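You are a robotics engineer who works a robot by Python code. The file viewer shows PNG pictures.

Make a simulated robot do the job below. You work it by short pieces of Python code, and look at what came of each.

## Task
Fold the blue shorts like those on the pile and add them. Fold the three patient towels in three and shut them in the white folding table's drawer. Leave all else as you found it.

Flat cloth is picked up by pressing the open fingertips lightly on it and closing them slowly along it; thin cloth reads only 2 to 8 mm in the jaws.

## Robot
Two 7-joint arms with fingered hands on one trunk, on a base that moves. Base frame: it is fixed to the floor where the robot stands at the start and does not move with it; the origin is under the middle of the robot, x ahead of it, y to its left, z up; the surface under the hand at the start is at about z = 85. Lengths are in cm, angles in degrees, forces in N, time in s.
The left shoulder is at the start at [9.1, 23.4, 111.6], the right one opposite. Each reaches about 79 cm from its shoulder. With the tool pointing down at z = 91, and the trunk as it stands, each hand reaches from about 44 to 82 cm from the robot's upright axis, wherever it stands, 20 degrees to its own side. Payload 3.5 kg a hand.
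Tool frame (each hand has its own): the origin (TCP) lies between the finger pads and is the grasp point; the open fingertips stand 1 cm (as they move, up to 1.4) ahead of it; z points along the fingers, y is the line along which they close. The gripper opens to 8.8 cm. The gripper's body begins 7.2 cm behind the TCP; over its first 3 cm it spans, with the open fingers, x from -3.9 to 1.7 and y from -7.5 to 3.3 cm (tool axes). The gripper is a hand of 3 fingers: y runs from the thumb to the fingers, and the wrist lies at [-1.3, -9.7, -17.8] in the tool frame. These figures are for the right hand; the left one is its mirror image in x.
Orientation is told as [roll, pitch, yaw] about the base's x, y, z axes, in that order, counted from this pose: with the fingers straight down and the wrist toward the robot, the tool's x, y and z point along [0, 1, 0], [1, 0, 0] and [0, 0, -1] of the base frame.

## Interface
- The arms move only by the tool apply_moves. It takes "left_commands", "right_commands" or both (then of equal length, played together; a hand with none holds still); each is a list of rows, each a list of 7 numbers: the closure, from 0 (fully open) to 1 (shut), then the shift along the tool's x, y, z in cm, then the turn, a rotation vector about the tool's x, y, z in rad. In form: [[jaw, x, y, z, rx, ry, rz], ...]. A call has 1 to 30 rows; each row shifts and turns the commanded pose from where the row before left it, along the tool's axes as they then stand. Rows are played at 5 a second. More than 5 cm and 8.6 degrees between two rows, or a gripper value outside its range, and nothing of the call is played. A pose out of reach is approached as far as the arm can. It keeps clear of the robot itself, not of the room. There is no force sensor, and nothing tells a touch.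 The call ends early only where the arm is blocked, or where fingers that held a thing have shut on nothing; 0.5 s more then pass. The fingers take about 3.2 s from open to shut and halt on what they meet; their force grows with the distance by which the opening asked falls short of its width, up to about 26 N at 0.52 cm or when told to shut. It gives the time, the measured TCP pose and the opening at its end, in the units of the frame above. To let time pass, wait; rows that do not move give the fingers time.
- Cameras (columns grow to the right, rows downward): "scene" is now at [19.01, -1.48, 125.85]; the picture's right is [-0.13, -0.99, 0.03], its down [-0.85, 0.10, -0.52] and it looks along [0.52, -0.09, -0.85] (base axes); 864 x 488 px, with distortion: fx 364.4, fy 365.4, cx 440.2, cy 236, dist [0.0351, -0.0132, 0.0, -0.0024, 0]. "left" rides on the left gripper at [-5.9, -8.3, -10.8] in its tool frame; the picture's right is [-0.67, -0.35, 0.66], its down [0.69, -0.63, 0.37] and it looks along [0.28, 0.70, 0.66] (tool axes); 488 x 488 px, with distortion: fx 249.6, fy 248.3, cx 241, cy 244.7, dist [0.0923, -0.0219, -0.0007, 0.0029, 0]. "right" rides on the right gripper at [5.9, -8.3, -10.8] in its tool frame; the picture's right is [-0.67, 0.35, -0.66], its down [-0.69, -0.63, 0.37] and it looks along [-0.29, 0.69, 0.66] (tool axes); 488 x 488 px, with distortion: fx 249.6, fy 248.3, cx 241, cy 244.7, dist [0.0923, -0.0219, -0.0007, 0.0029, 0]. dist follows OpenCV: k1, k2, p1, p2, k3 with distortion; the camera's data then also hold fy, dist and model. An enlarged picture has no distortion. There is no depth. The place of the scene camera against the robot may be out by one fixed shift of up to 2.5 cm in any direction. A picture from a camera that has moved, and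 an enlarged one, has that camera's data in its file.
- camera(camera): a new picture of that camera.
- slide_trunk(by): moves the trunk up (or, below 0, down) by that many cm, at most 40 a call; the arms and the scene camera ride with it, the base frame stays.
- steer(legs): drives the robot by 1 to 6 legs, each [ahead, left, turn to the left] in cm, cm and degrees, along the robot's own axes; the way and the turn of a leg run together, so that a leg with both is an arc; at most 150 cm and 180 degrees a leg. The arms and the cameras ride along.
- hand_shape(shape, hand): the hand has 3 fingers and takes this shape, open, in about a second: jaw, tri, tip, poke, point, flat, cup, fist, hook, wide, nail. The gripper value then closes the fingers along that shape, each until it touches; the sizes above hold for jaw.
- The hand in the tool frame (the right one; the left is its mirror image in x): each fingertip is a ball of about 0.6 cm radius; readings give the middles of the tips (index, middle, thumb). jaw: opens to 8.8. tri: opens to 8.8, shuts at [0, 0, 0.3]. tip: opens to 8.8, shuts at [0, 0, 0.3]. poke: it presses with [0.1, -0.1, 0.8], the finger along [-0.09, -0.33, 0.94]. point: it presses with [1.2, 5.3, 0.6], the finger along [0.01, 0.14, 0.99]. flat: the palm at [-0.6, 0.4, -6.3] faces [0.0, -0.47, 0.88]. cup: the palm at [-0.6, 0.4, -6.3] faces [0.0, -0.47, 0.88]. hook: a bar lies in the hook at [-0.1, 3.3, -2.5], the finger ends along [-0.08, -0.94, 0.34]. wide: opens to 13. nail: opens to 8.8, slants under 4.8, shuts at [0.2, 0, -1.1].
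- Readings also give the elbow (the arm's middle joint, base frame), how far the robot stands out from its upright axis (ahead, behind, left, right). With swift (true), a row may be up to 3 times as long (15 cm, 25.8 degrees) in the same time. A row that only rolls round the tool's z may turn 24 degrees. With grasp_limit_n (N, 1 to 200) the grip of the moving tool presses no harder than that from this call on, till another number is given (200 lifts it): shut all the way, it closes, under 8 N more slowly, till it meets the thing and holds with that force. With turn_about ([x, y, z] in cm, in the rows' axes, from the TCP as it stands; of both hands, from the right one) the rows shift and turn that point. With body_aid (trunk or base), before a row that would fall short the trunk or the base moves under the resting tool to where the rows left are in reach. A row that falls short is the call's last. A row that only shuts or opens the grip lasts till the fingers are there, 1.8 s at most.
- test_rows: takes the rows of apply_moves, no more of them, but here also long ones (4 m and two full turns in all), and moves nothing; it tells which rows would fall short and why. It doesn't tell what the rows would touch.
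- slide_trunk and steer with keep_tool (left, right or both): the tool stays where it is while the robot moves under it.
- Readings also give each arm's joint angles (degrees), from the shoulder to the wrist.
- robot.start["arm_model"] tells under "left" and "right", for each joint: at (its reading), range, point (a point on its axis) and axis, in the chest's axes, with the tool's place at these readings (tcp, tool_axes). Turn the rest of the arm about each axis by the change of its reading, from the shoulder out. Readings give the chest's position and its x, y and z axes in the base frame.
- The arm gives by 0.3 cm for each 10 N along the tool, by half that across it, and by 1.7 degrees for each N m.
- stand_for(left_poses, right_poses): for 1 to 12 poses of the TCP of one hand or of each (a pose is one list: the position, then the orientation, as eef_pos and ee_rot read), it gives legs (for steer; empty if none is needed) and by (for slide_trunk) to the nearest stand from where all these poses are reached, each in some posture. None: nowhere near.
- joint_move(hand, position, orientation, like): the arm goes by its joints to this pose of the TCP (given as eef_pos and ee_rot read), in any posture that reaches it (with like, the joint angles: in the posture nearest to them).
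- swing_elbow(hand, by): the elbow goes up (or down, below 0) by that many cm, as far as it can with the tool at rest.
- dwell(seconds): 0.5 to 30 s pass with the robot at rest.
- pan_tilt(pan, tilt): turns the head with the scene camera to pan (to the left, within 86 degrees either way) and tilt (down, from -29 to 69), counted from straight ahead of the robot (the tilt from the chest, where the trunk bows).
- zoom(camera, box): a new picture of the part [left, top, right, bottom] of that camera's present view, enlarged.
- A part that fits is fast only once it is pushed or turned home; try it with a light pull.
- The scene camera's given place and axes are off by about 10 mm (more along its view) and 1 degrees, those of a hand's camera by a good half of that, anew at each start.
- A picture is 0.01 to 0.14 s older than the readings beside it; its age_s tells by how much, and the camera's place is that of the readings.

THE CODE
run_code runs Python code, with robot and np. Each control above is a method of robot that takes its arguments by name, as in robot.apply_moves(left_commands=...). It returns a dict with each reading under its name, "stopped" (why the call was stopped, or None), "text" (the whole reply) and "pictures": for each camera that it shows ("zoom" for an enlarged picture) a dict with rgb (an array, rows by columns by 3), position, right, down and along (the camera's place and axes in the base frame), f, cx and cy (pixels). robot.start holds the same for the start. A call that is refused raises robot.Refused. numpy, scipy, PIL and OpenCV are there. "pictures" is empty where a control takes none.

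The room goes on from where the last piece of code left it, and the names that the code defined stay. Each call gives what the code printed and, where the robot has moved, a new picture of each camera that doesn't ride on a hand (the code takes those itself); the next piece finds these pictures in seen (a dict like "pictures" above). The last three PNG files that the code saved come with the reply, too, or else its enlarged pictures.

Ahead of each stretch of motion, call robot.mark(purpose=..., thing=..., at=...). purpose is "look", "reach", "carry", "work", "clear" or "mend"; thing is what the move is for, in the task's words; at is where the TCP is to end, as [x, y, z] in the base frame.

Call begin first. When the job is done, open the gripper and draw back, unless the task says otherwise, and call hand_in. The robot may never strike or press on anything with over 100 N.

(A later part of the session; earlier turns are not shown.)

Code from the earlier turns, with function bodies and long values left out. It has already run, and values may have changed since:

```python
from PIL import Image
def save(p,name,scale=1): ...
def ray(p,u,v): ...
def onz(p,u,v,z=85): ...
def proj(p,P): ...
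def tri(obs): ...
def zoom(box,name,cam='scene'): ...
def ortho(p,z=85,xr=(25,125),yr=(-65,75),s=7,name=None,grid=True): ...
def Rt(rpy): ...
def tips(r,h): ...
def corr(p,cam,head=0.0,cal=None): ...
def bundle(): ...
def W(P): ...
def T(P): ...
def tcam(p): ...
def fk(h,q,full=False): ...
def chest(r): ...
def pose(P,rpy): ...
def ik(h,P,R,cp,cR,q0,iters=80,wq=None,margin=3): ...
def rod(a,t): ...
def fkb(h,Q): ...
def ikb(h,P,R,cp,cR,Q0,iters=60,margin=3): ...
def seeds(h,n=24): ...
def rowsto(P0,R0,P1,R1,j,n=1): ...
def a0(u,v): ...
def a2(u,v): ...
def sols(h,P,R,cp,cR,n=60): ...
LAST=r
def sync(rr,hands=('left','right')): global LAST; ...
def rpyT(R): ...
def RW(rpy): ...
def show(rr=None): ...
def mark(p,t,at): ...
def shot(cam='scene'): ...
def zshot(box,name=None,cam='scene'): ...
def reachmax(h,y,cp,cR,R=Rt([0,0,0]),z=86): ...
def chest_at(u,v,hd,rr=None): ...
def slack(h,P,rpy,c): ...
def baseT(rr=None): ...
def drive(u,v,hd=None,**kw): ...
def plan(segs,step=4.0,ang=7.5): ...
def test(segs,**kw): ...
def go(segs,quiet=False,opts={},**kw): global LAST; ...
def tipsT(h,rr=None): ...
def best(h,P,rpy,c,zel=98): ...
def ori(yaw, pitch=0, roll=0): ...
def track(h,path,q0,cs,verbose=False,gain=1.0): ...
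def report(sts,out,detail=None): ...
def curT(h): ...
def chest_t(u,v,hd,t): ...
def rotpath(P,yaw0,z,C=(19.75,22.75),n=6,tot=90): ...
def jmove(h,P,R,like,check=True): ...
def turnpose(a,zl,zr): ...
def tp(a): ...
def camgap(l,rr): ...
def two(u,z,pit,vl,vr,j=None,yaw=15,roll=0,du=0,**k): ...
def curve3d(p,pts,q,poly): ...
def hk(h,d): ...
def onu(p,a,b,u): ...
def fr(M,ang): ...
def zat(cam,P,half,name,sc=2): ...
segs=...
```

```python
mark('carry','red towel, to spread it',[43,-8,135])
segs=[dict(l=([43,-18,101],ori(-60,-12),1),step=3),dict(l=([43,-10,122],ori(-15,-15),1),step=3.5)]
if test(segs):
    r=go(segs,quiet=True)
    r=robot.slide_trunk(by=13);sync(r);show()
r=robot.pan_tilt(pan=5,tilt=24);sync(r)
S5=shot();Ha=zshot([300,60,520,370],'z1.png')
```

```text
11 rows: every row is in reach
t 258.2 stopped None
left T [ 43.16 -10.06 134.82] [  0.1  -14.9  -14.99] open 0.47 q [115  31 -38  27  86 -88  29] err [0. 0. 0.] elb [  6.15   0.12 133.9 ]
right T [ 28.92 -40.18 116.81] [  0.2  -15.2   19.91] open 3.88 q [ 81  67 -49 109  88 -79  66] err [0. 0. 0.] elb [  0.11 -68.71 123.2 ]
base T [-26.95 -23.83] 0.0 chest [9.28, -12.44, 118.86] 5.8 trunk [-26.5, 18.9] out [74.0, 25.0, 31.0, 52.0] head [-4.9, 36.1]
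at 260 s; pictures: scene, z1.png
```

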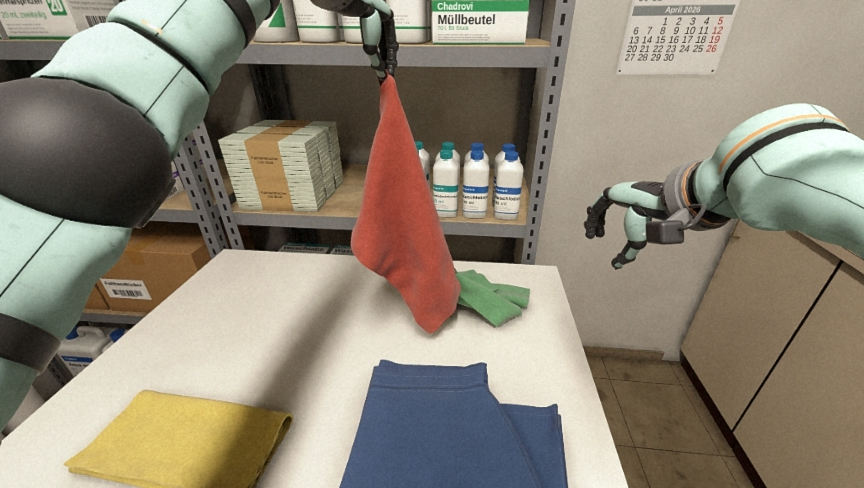

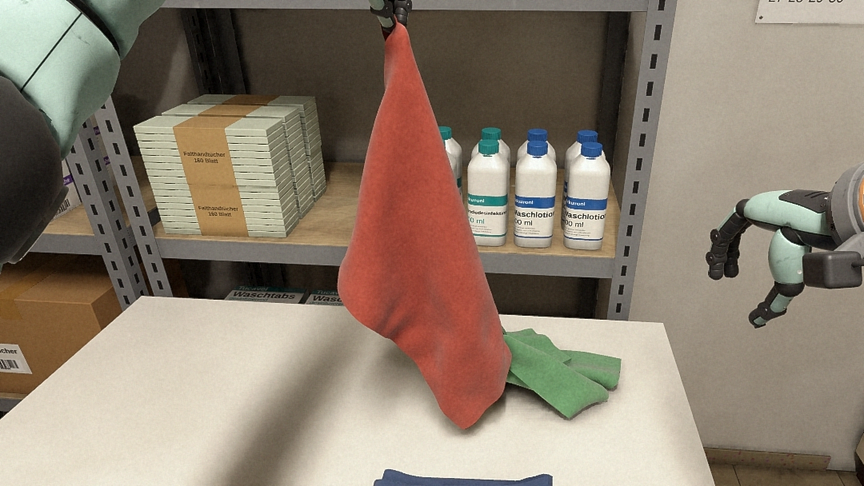

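```python
Hb=zshot([345,50,435,130],'z1.png')
L1=shot('left');save(L1,'z2.png',1.5);R1=shot('right');save(R1,'z3.png',1.5)
```

```text
at 261 s; pictures: z1.png, z2.png, z3.png
```

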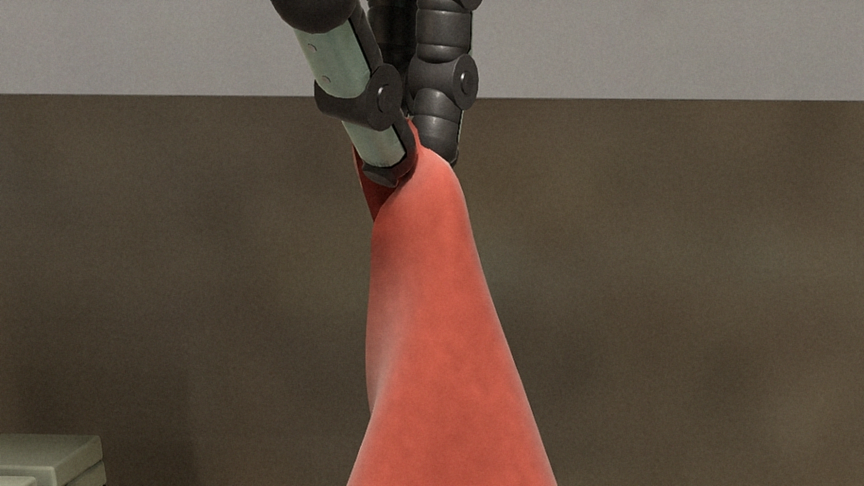

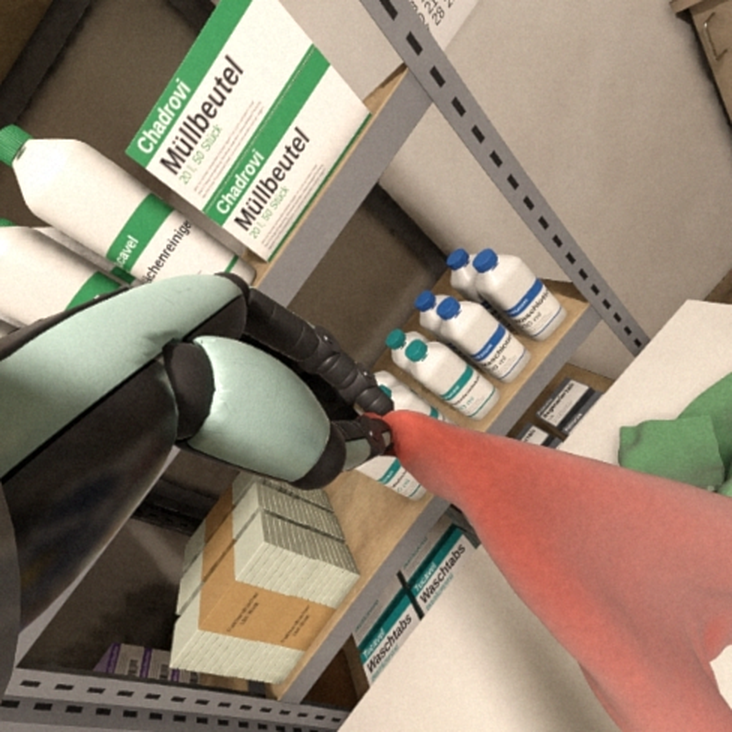

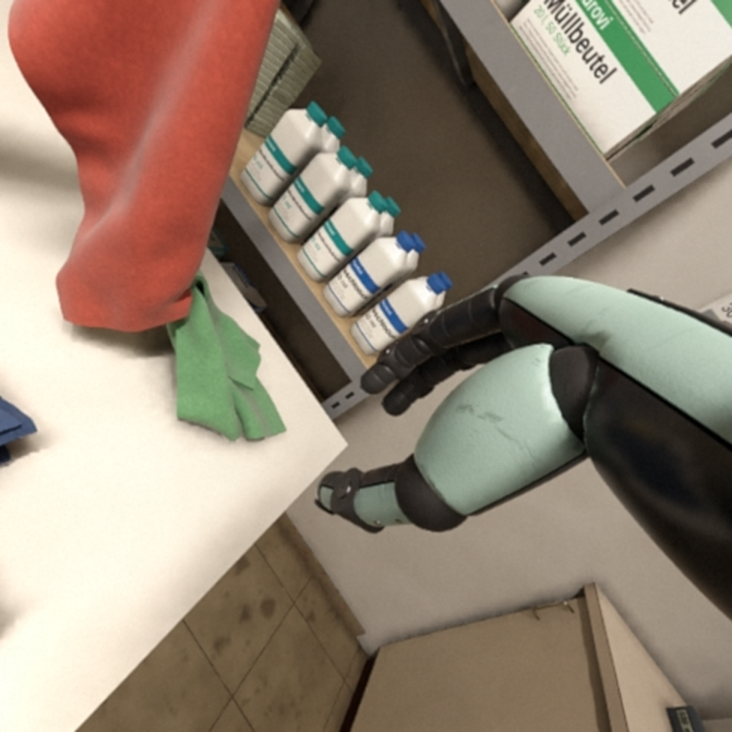

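```python
sync(LAST)
for yaw in(50,45,38):
    segs=[dict(l=([36,-14,139],ori(yaw,-25),1),r=([24,-42,114],ori(25,-35),.4))]
    if test(segs): break
mark('carry','red towel, to spread it',[34,18,139])
r=go(segs,quiet=True)
r=drive(-29,8);show()
r=robot.pan_tilt(pan=2,tilt=24);sync(r)
S5=shot();Ha=zshot([300,50,520,380],'z1.png')
R1=shot('right');save(R1,'z3.png',1.5)
```

```text
9 rows: left hand would fall short: row 9 (row 9: the arm would meet the robot's body; short by 0.5 cm and 4.0 degrees; the last pose is in reach with the trunk moved by 5.0 cm; with body_aid the robot looks for a place from which the rows are in reach)
9 rows: every row is in reach
t 266.9 stopped None
left T [ 33.91  17.6  138.94] [ -0.   -24.7   45.01] open 0.4 q [ 126   15  -54   25   71 -129  107] err [0. 0. 0.] elb [  1.31  21.54 136.3 ]
right T [ 22.05 -10.32 114.05] [ -0.   -34.8   24.91] open 5.27 q [ 56  80 -37 131  54 -54  73] err [0. 0. 0.] elb [ -9.48 -42.99 119.  ]
base T [-29.51   7.56] -0.2 chest [16.49, 18.35, 118.85] 5.7 trunk [-26.4, 19.0] out [66.0, 25.0, 30.0, 57.0] head [5.0, 24.1]
at 269 s; pictures: scene, z1.png, z3.png
```

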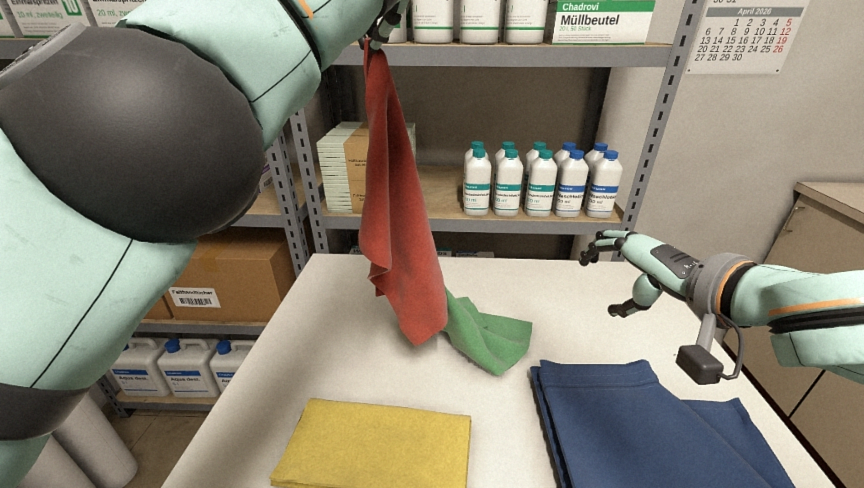

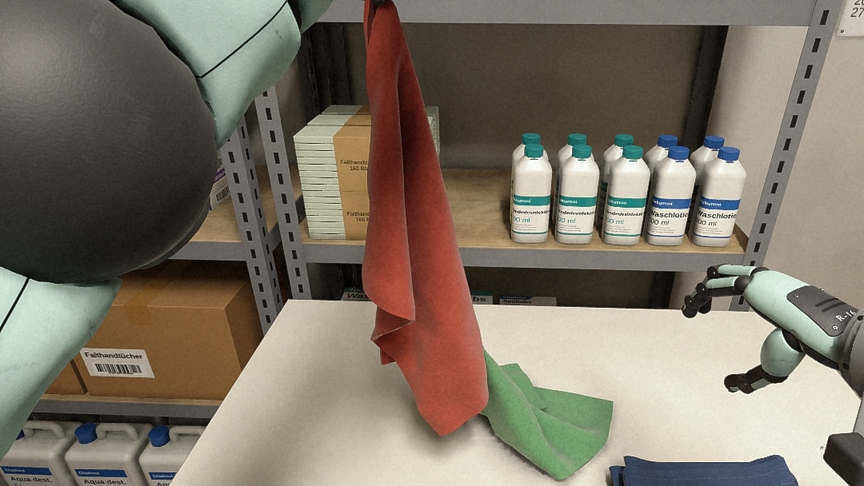

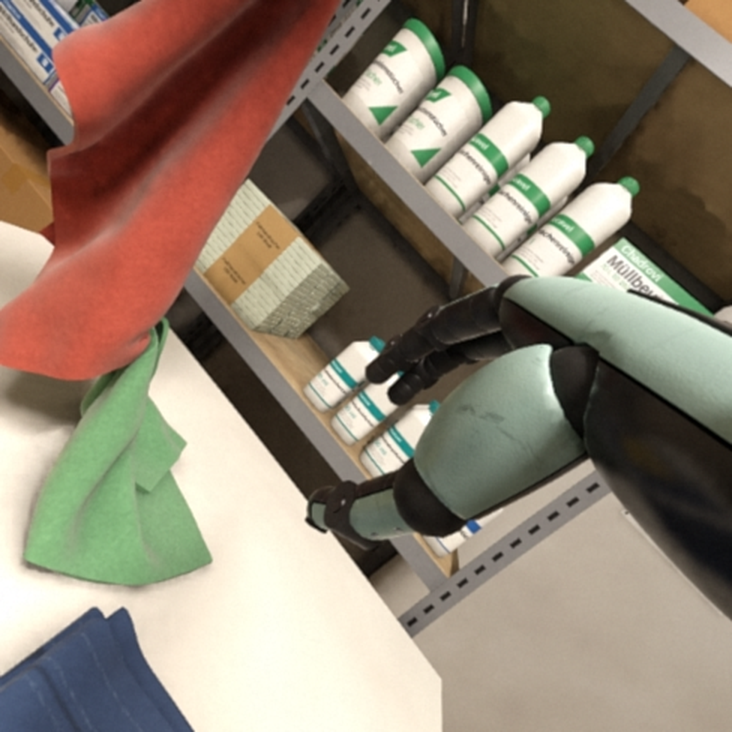

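```python
Hb=zshot([400,270,545,385],'z1.png')
Rb=zshot([30,180,160,310],'z2.png','right');Image.open('z2.png').resize((976,976),Image.LANCZOS).save('z2.png')
Hc=zshot([345,215,435,310],'z3.png')
```

```text
at 273 s; pictures: z1.png, z2.png, z3.png
```

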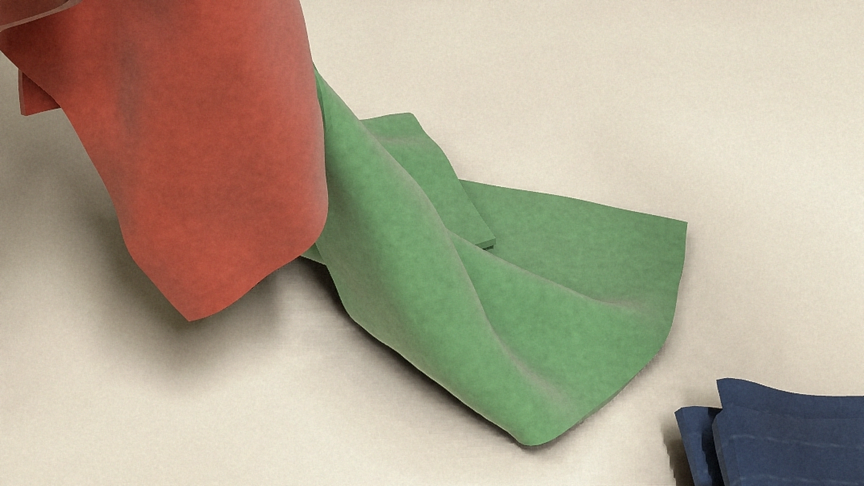

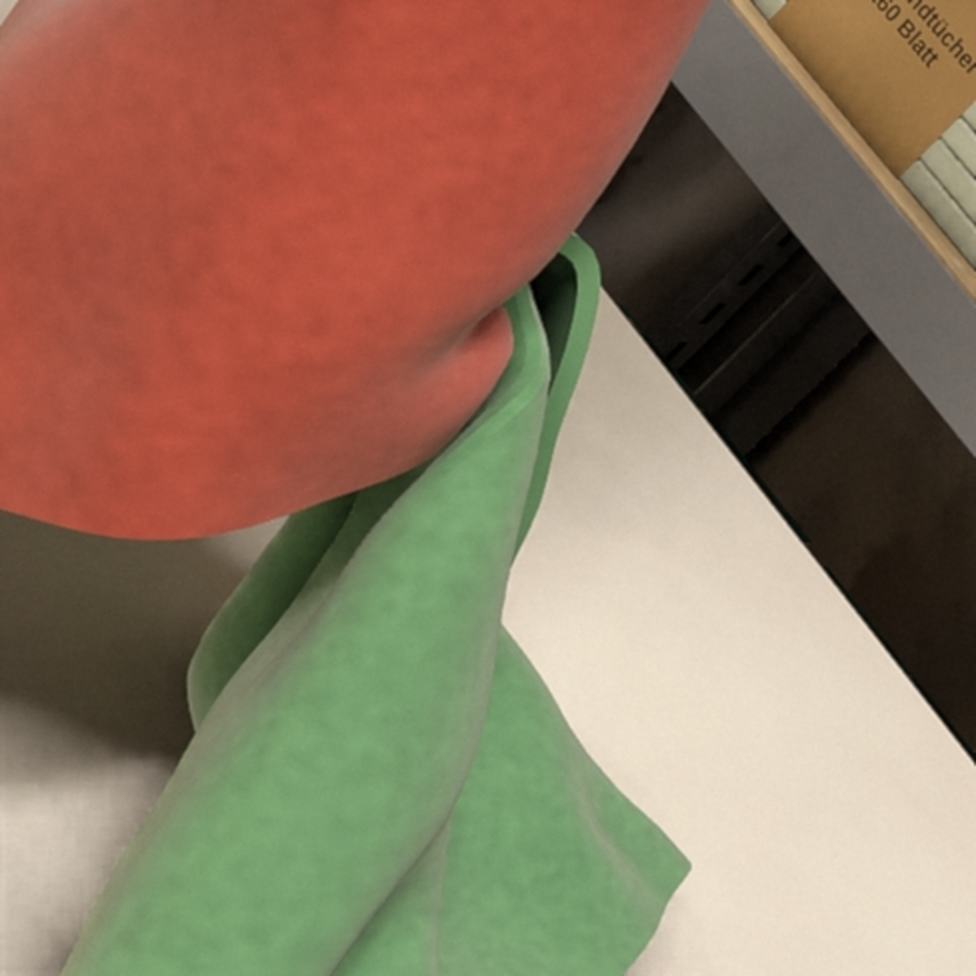

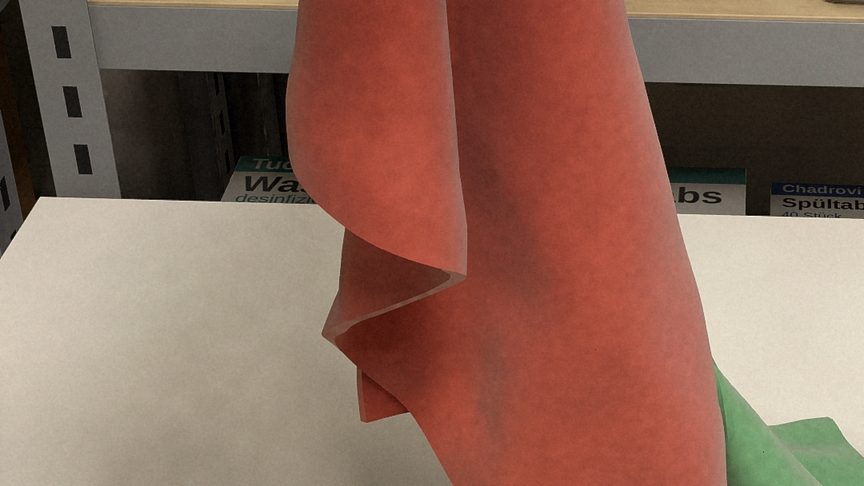

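```python
print('snag',tri([(Hb,315,65),(Rb,572/2,235/2)]))
print('green corner',tri([(Hb,687,222),(R1,212/1.5,562/1.5)]),'near tip',tri([(Hb,535,445),(R1,28/1.5,558/1.5)]),'inner corner',tri([(Hb,494,240),(R1,150/1.5,490/1.5)]))
ortho(Hb,z=85.5,xr=(25,65),yr=(-20,25),s=18,name='o0.png');ortho(R1,z=85.5,xr=(25,65),yr=(-20,25),s=18,name='o1.png')
```

```text
snag (array([ 36.41,   8.86, 102.58]), [np.float64(0.632973473606947), np.float64(0.6329734736069453)])
green corner (array([ 46.78, -10.  ,  84.56]), [np.float64(0.17982467869728885), np.float64(0.17982467869727703)]) near tip (array([32.35, -0.8 , 84.76]), [np.float64(0.19900002188156687), np.float64(0.19900002188156116)]) inner corner (array([43.98,  0.18, 85.73]), [np.float64(0.29914175345721716), np.float64(0.2991417534572079)])
at 273 s; pictures: o0.png, o1.png
```

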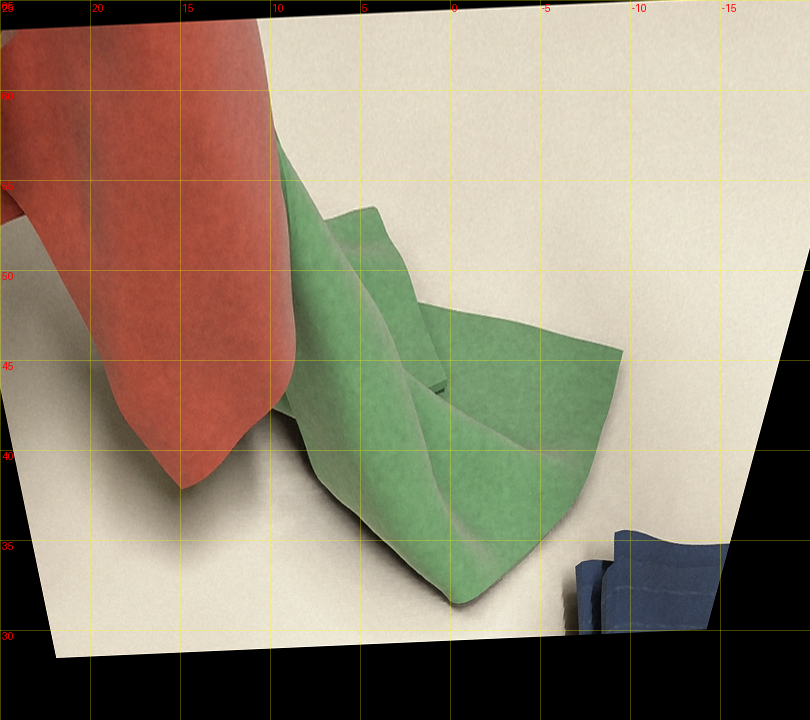

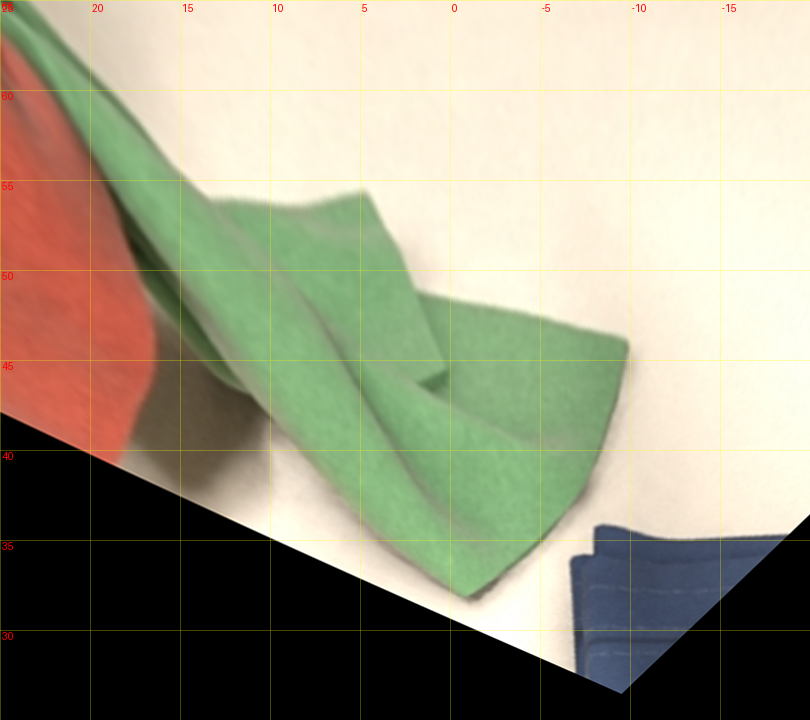

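```python
mark('mend','hold the green towel that clings to the red one',[40,-4.5,86.2])
segs=[dict(r=([37,-5,94],ori(15,-10),.7)),dict(r=([40,-4.5,88],ori(15,0),.7)),dict(r=([40,-4.5,86.15],ori(15,0),.7),n=3)]
if test(segs):
    r=go(segs)
    segs=[dict(l=([32,33,138.5],ori(50,-25),1),step=2.5)]
    mark('mend','draw the red towel off the green one',[32,40,138])
    if test(segs): r=go(segs)
r=robot.pan_tilt(pan=8,tilt=26);sync(r,[])
```

```text
12 rows: every row is in reach
t 276.6 stopped None
left T [ 33.87  17.57 139.01] [ -0.   -24.7   45.01] open 0.4 q [ 126   15  -54   25   71 -129  107] err [-0.05  0.03  0.05] elb [  1.31  21.54 136.4 ]
right T [40.04 -4.42 86.24] [ 0.1   0.1  15.01] open 2.7 q [ 72  25 -59  43  71 -54  35] err [0.04 0.08 0.09] elb [  4.99 -19.77 109.6 ]
base T [-29.51   7.54] -0.2 chest [16.51, 18.35, 118.86] 5.7 trunk [-26.4, 19.0] out [75.0, 25.0, 30.0, 35.0] head [2.0, 24.1]
7 rows: every row is in reach
t 278.9 stopped None
left T [ 32.04  33.19 138.43] [ -0.1  -24.9   49.91] open 0.4 q [ 110   40  -43   62   85 -156  124] err [ 0.04  0.19 -0.07] elb [  4.16  36.94 132.4 ]
right T [40.07 -4.32 86.15] [ 0.1   0.1  15.11] open 2.17 q [ 72  24 -59  43  71 -53  35] err [0.07 0.18 0.  ] elb [  4.96 -19.68 109.6 ]
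base T [-29.51   7.54] -0.2 chest [16.59, 18.39, 118.92] 5.8 trunk [-26.4, 19.0] out [74.0, 25.0, 37.0, 34.0] head [2.0, 24.1]
at 280 s; pictures: scene
```

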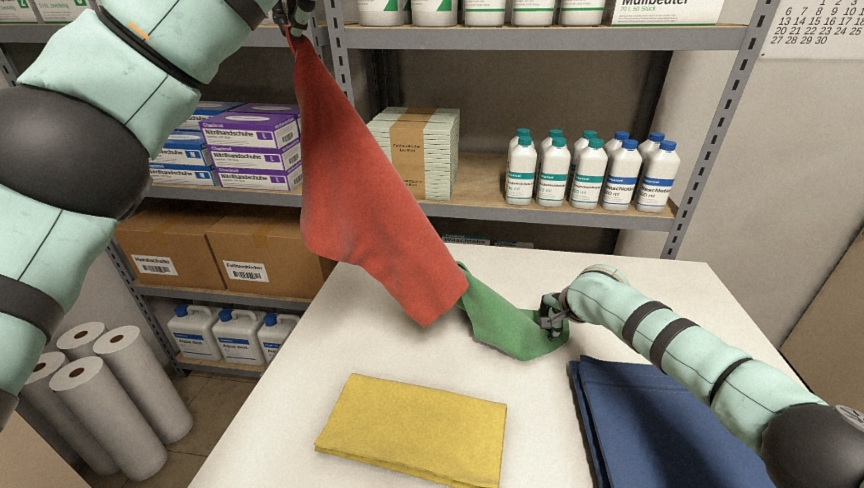

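```python
Hb=zshot([420,235,590,370],'z1.png');Hc=zshot([435,245,495,305],'z2.png')
R1=shot('right');save(R1,'z3.png',1.5)
```

```text
at 283 s; pictures: z1.png, z2.png, z3.png
```

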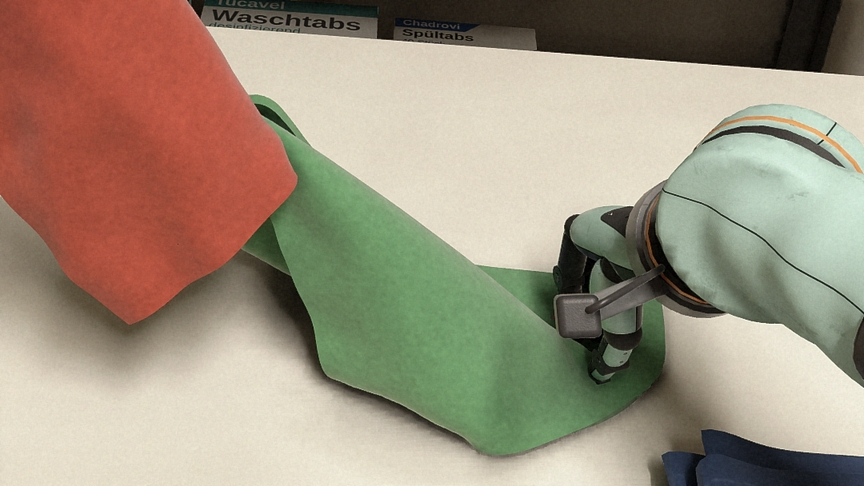

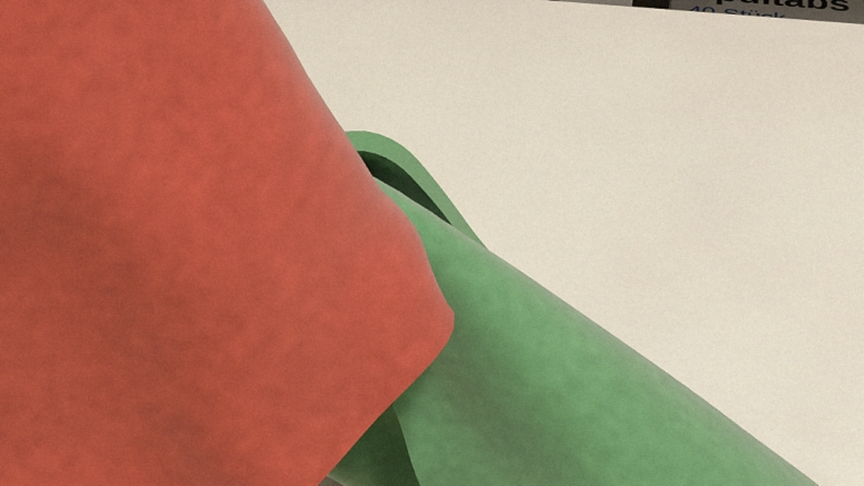

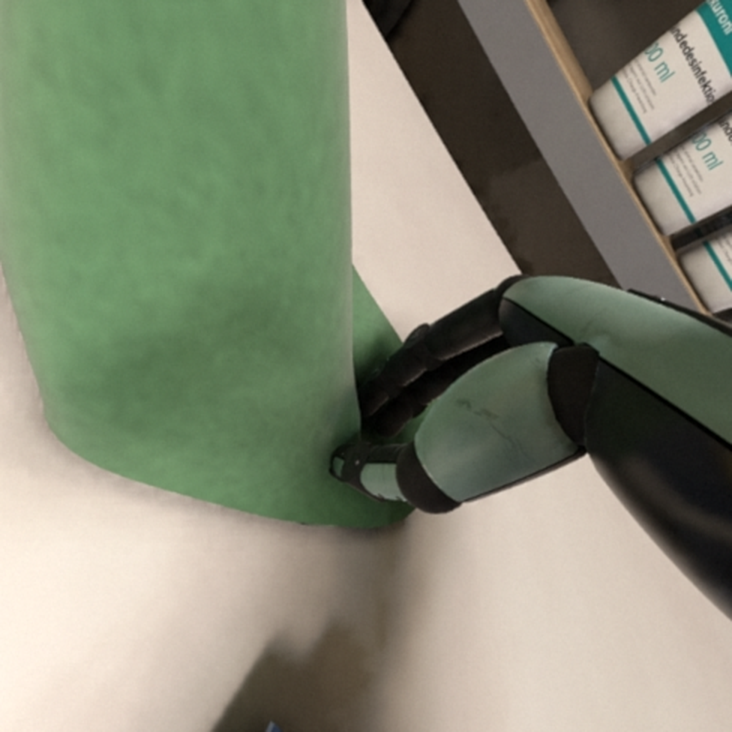

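```python
segs=[dict(r=([40,-4.5,85.85],None,.7),n=1),dict(l=([32,39,140],ori(45,-25),1),step=1.2)]
if test(segs): r=go(segs)
Hb=zshot([400,205,600,370],'z1.png')
```

```text
7 rows: every row is in reach
t 284.8 stopped None
left T [ 31.86  39.29 139.85] [ -0.4  -25.1   45.21] open 0.4 q [ 108   49  -41   66   78 -142  106] err [-0.14  0.29 -0.15] elb [  2.64  41.59 132.3 ]
right T [40.09 -4.24 86.19] [ 0.1   0.   15.11] open 1.67 q [ 72  24 -59  42  71 -53  34] err [0.09 0.26 0.34] elb [  4.93 -19.58 109.6 ]
base T [-29.51   7.54] -0.2 chest [16.51, 18.5, 118.92] 5.7 trunk [-26.4, 19.0] out [74.0, 25.0, 42.0, 34.0] head [8.0, 25.9]
at 285 s; pictures: scene, z1.png
```

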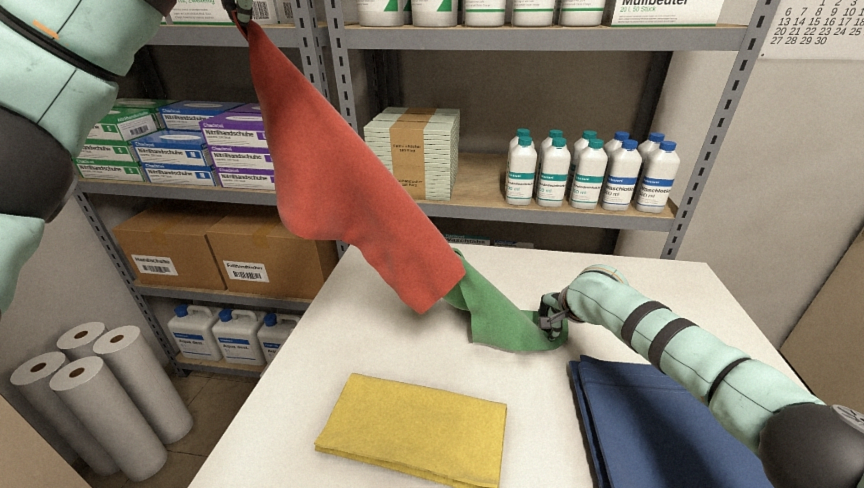

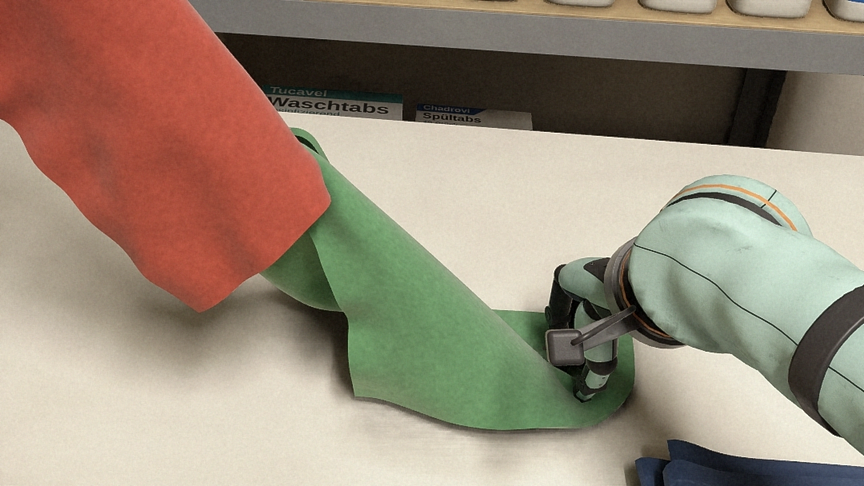

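```python
segs=[dict(l=([32,43,141.5],ori(42,-25),1),step=1.0)]
if test(segs): r=go(segs)
Hb=zshot([380,185,600,370],'z1.png')
L1=zshot([200,220,340,360],'z2.png','left')
```

```text
5 rows: every row is in reach
t 289.0 stopped None
left T [ 31.92  43.17 141.24] [ -0.4  -25.    42.31] open 0.4 q [ 108   54  -40   64   75 -132   94] err [-0.08  0.17 -0.26] elb [  1.49  43.65 132.8 ]
right T [40.1 -4.1 86.2] [ 0.2   0.   15.11] open 1.67 q [ 72  24 -59  42  71 -53  34] err [0.1  0.4  0.35] elb [  4.93 -19.58 109.6 ]
base T [-29.51   7.54] -0.2 chest [16.55, 18.48, 118.92] 5.7 trunk [-26.4, 19.0] out [74.0, 25.0, 44.0, 34.0] head [8.0, 25.9]
at 290 s; pictures: scene, z1.png, z2.png
```

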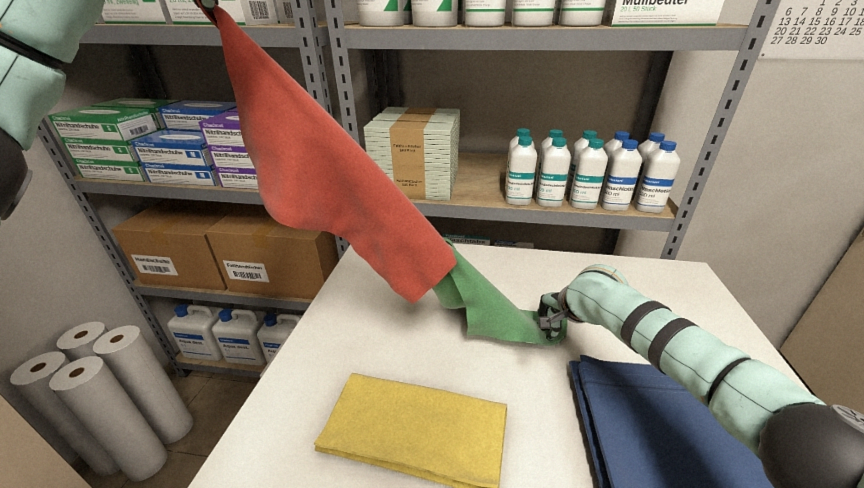

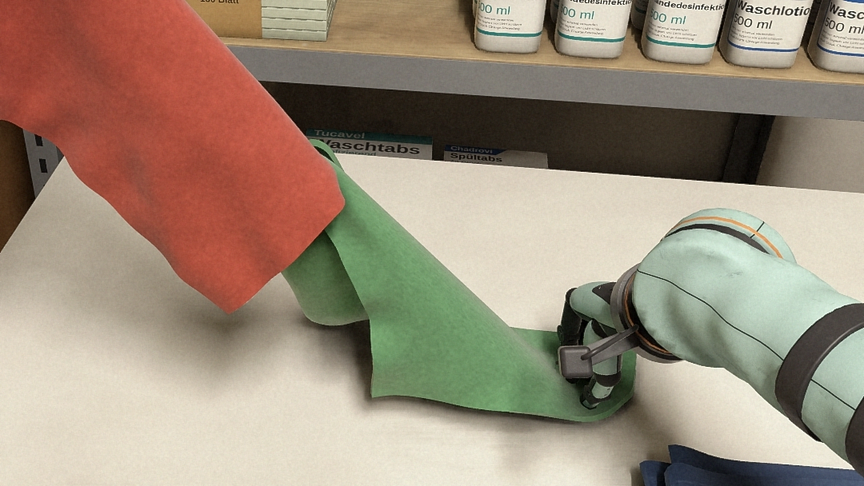

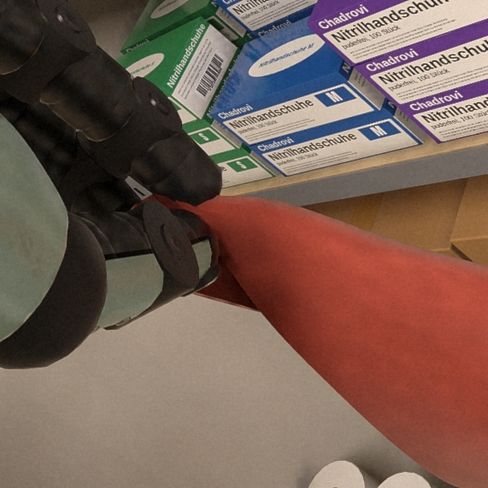

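```python
ps=shot('scene'); pl=shot('left'); pr=shot('right')
save(ps,'s.png'); save(pl,'l.png'); save(pr,'r.png')
show()
```

```text
t 289.0 stopped None
left T [ 31.92  43.17 141.24] [ -0.4  -25.    42.31] open 0.4 q [ 108   54  -40   64   75 -132   94] err [-0.08  0.17 -0.26] elb [  1.49  43.65 132.8 ]
right T [40.1 -4.1 86.2] [ 0.2   0.   15.11] open 1.67 q [ 72  24 -59  42  71 -53  34] err [0.1  0.4  0.35] elb [  4.93 -19.58 109.6 ]
base T [-29.51   7.54] -0.2 chest [16.55, 18.48, 118.92] 5.7 trunk [-26.4, 19.0] out [74.0, 25.0, 44.0, 34.0] head [8.0, 25.9]
at 291 s; pictures: s.png, l.png, r.png
```

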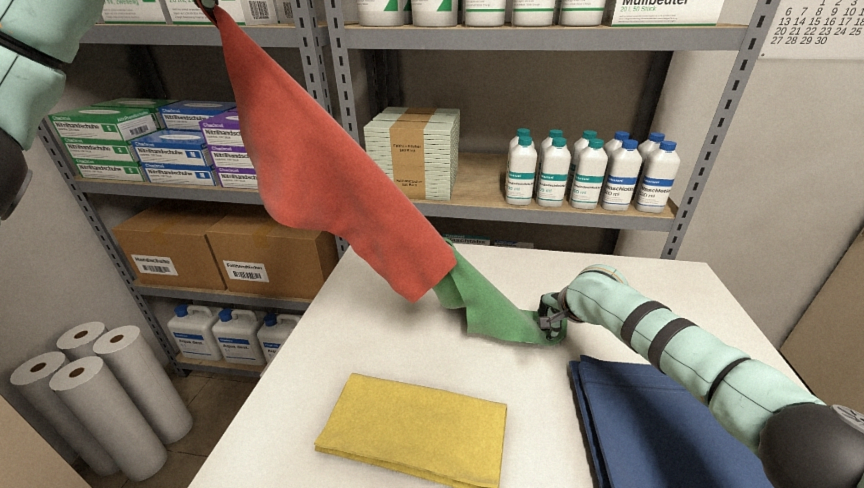

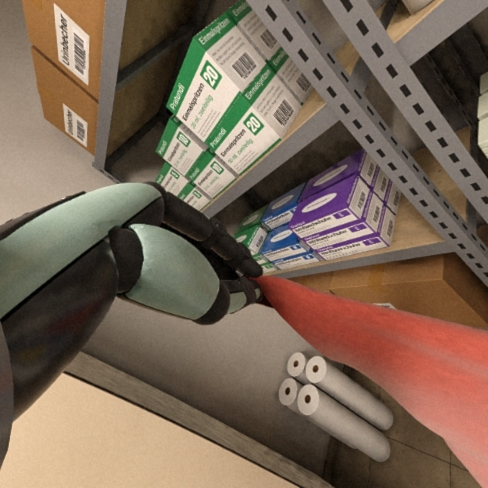

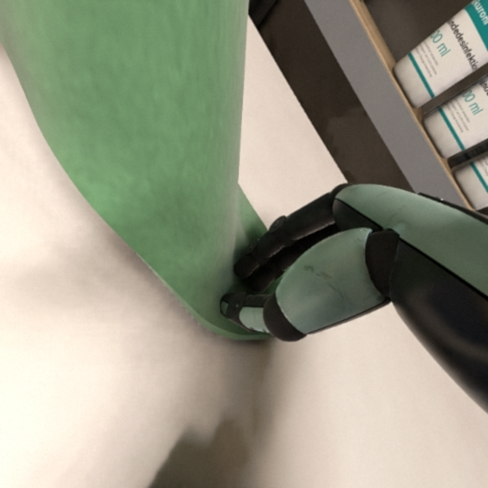

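```python
z1=zshot([400,210,500,310],'z1.png')
z2=zshot([420,230,600,380],'z2.png')
print(z1['rgb'].shape,z2['rgb'].shape)
```

```text
(486, 864, 3) (486, 864, 3)
at 291 s; pictures: z1.png, z2.png
```

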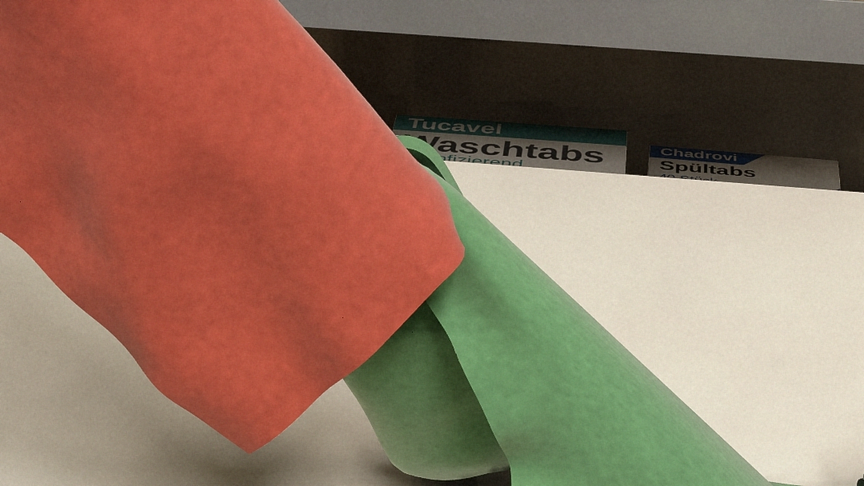

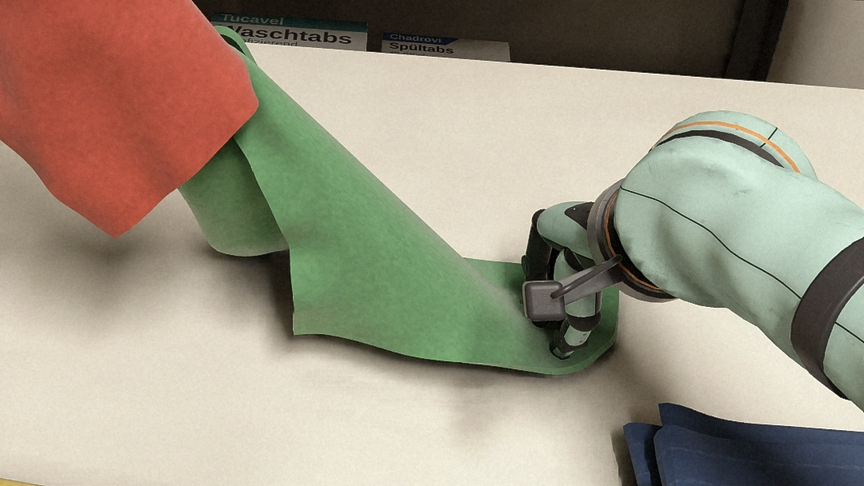

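```python
for uv in [(618,300),(612,345),(560,375),(295,333),(470,258),(530,262)]:
    print(uv,np.round(onz(z2,*uv,85.4),1))
print(tipsT('right'))
ortho(ps,85.4,(20,70),(-30,30),14,'o.png')
zr=zshot([150,150,350,350],'zr.png','right')
ortho(pr,85.4,(25,60),(-20,15),22,'o2.png')
```

```text
(618, 300) [43.7 -8.2 85.4]
(612, 345) [39.8 -7.3 85.4]
(560, 375) [36.9 -3.9 85.4]
(295, 333) [38.  11.9 85.4]
(470, 258) [46.3  0.9 85.4]
(530, 262) [46.4 -3.  85.4]
[[41.07 -3.2  85.92]
 [41.52 -4.77 85.89]
 [38.76 -4.17 86.06]]
at 291 s; pictures: o.png, zr.png, o2.png
```

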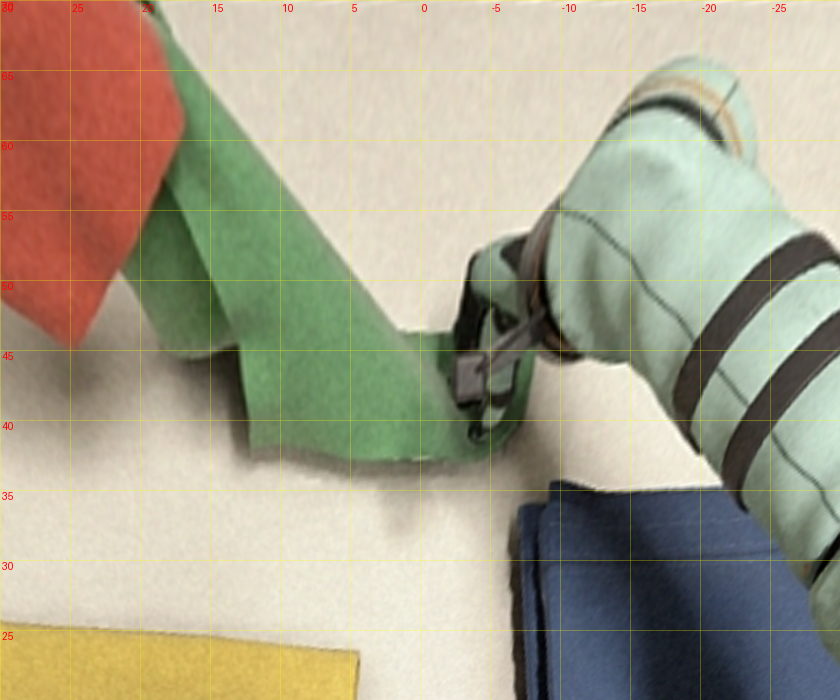

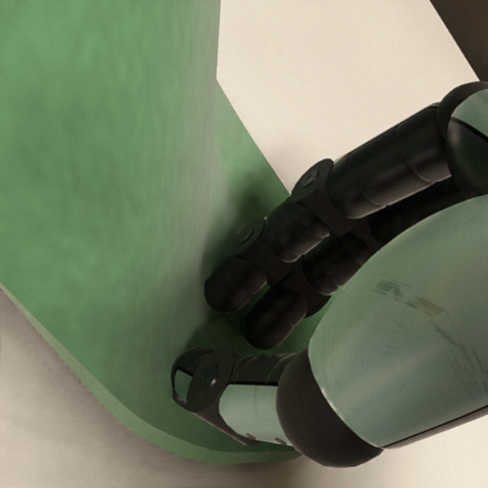

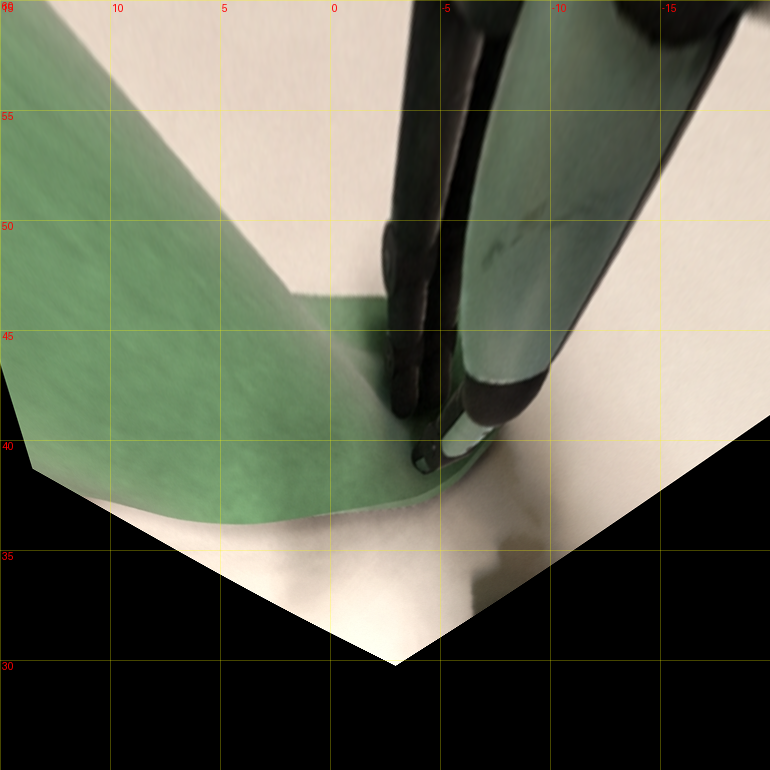

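```python
P=np.array([31.6,46.0,142.8])
mark('mend','red patient towel',P)
segs=[dict(l=(P,None,None),n=3)]
if test(segs): r=go(segs,opts=dict(grasp_limit_n=20))
ps=shot('scene')
z1=zshot([380,190,600,380],'z1.png')
```

```text
3 rows: every row is in reach
t 291.7 stopped None
left T [ 31.51  46.17 142.56] [ -0.4  -25.    42.31] open 0.15 q [ 109   56  -39   60   72 -128   87] err [-0.09  0.17 -0.24] elb [  0.72  44.46 133.5 ]
right T [40.09 -4.01 86.25] [ 0.3  -0.1  15.21] open 1.67 q [ 72  24 -59  43  71 -53  34] err [0.09 0.49 0.4 ] elb [  4.93 -19.58 109.6 ]
base T [-29.51   7.54] -0.2 chest [16.55, 18.5, 118.92] 5.7 trunk [-26.4, 19.0] out [74.0, 25.0, 44.0, 34.0] head [8.0, 25.9]
at 292 s; pictures: scene, z1.png
```

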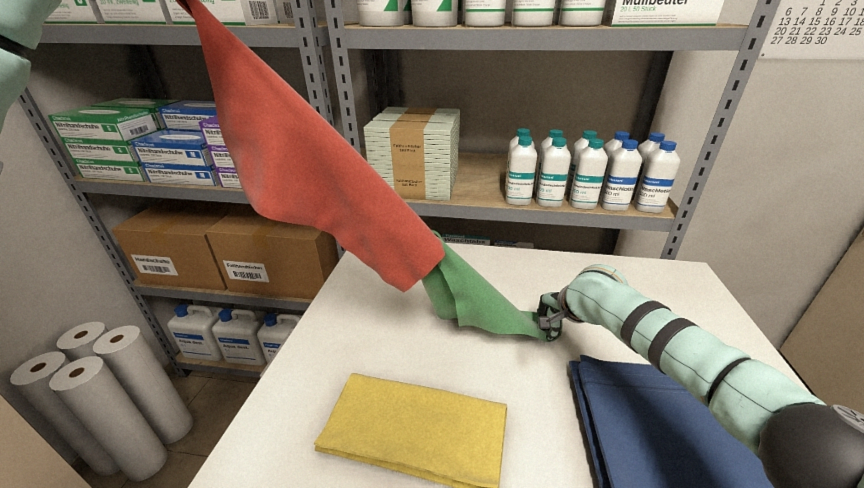

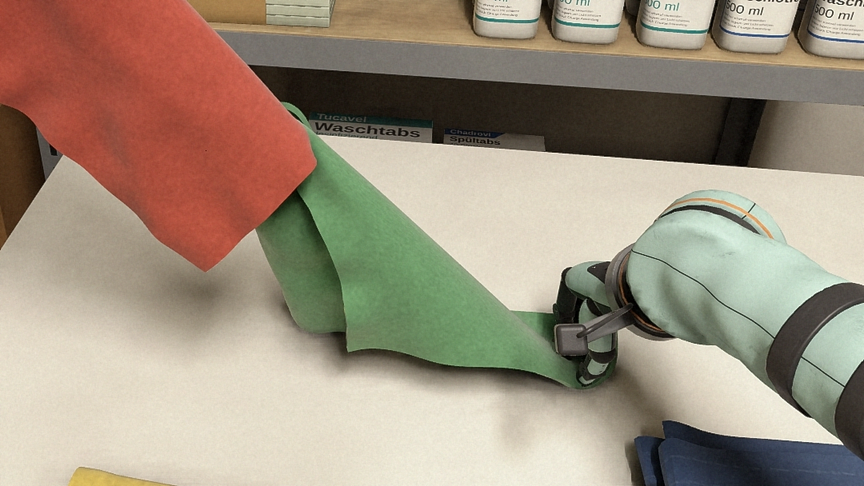

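```python
zl=zshot([200,220,340,360],'zl.png','left')
zr=zshot([130,170,350,390],'zr.png','right')
z2=zshot([500,280,590,360],'z2.png')
```

```text
at 294 s; pictures: zl.png, zr.png, z2.png
```

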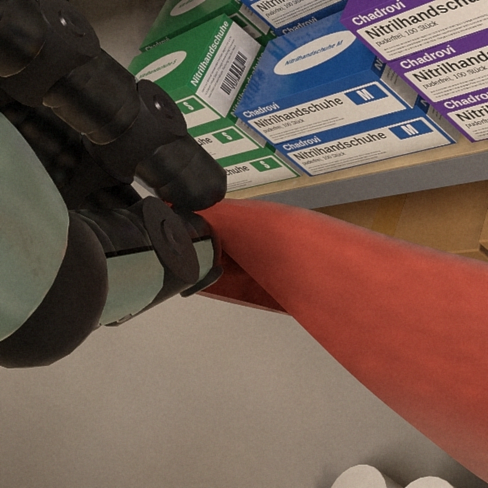

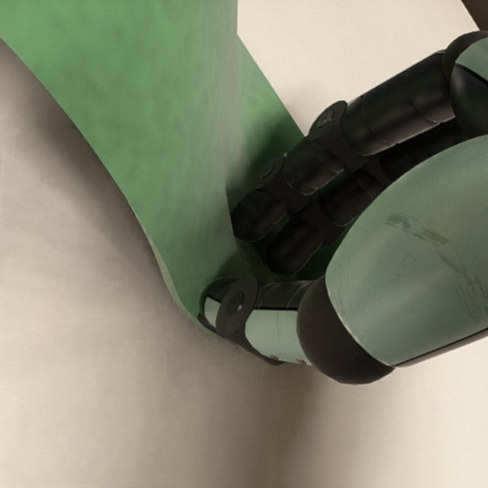

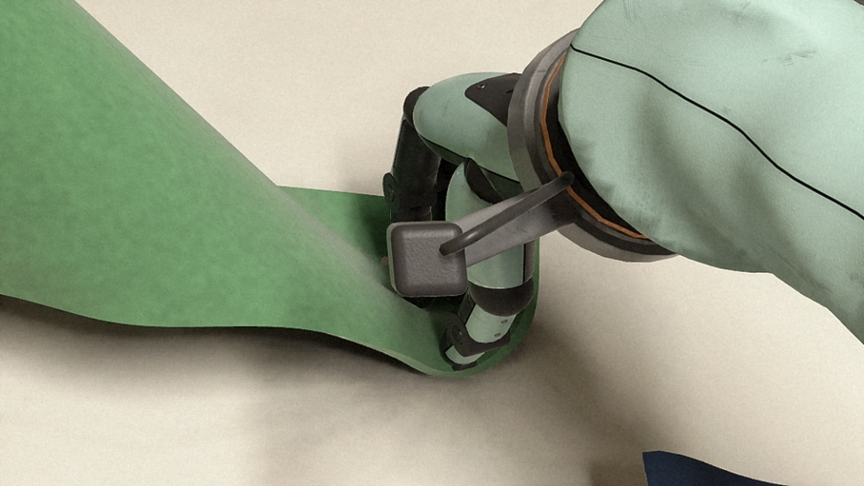

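```python
P=np.array([42,35,130.])
mark('mend','green patient towel',[38.5,-5,91])
segs=[dict(l=([35,42,138.5],None,None),r=(None,None,None),n=2),dict(l=(P,ori(42,-25),None),r=([38.5,-5,91],ori(25,-5),0.52),n=5)]
if test(segs): r=go(segs,opts=dict(grasp_limit_n=14))
ps=shot('scene')
z1=zshot([360,180,620,380],'z1.png')
pr=shot('right');save(pr,'r.png')
ortho(ps,85.4,(25,65),(-25,30),16,'o.png')
```

```text
7 rows: every row is in reach
t 296.7 stopped None
left T [ 42.06  35.06 130.03] [ -0.2  -25.2   42.31] open 0.0 q [ 105   37  -50   46   59 -110   94] err [0.06 0.06 0.03] elb [  5.46  36.08 129.2 ]
right T [38.49 -4.9  91.01] [ 0.   -5.2  25.01] open 4.15 q [ 70  36 -58  62  74 -53  31] err [-0.01  0.1   0.01] elb [  3.95 -25.63 110.7 ]
base T [-29.51   7.54] -0.2 chest [16.61, 18.37, 118.86] 5.8 trunk [-26.4, 19.0] out [73.0, 25.0, 36.0, 40.0] head [8.0, 25.9]
at 297 s; pictures: scene, z1.png, r.png, o.png
```

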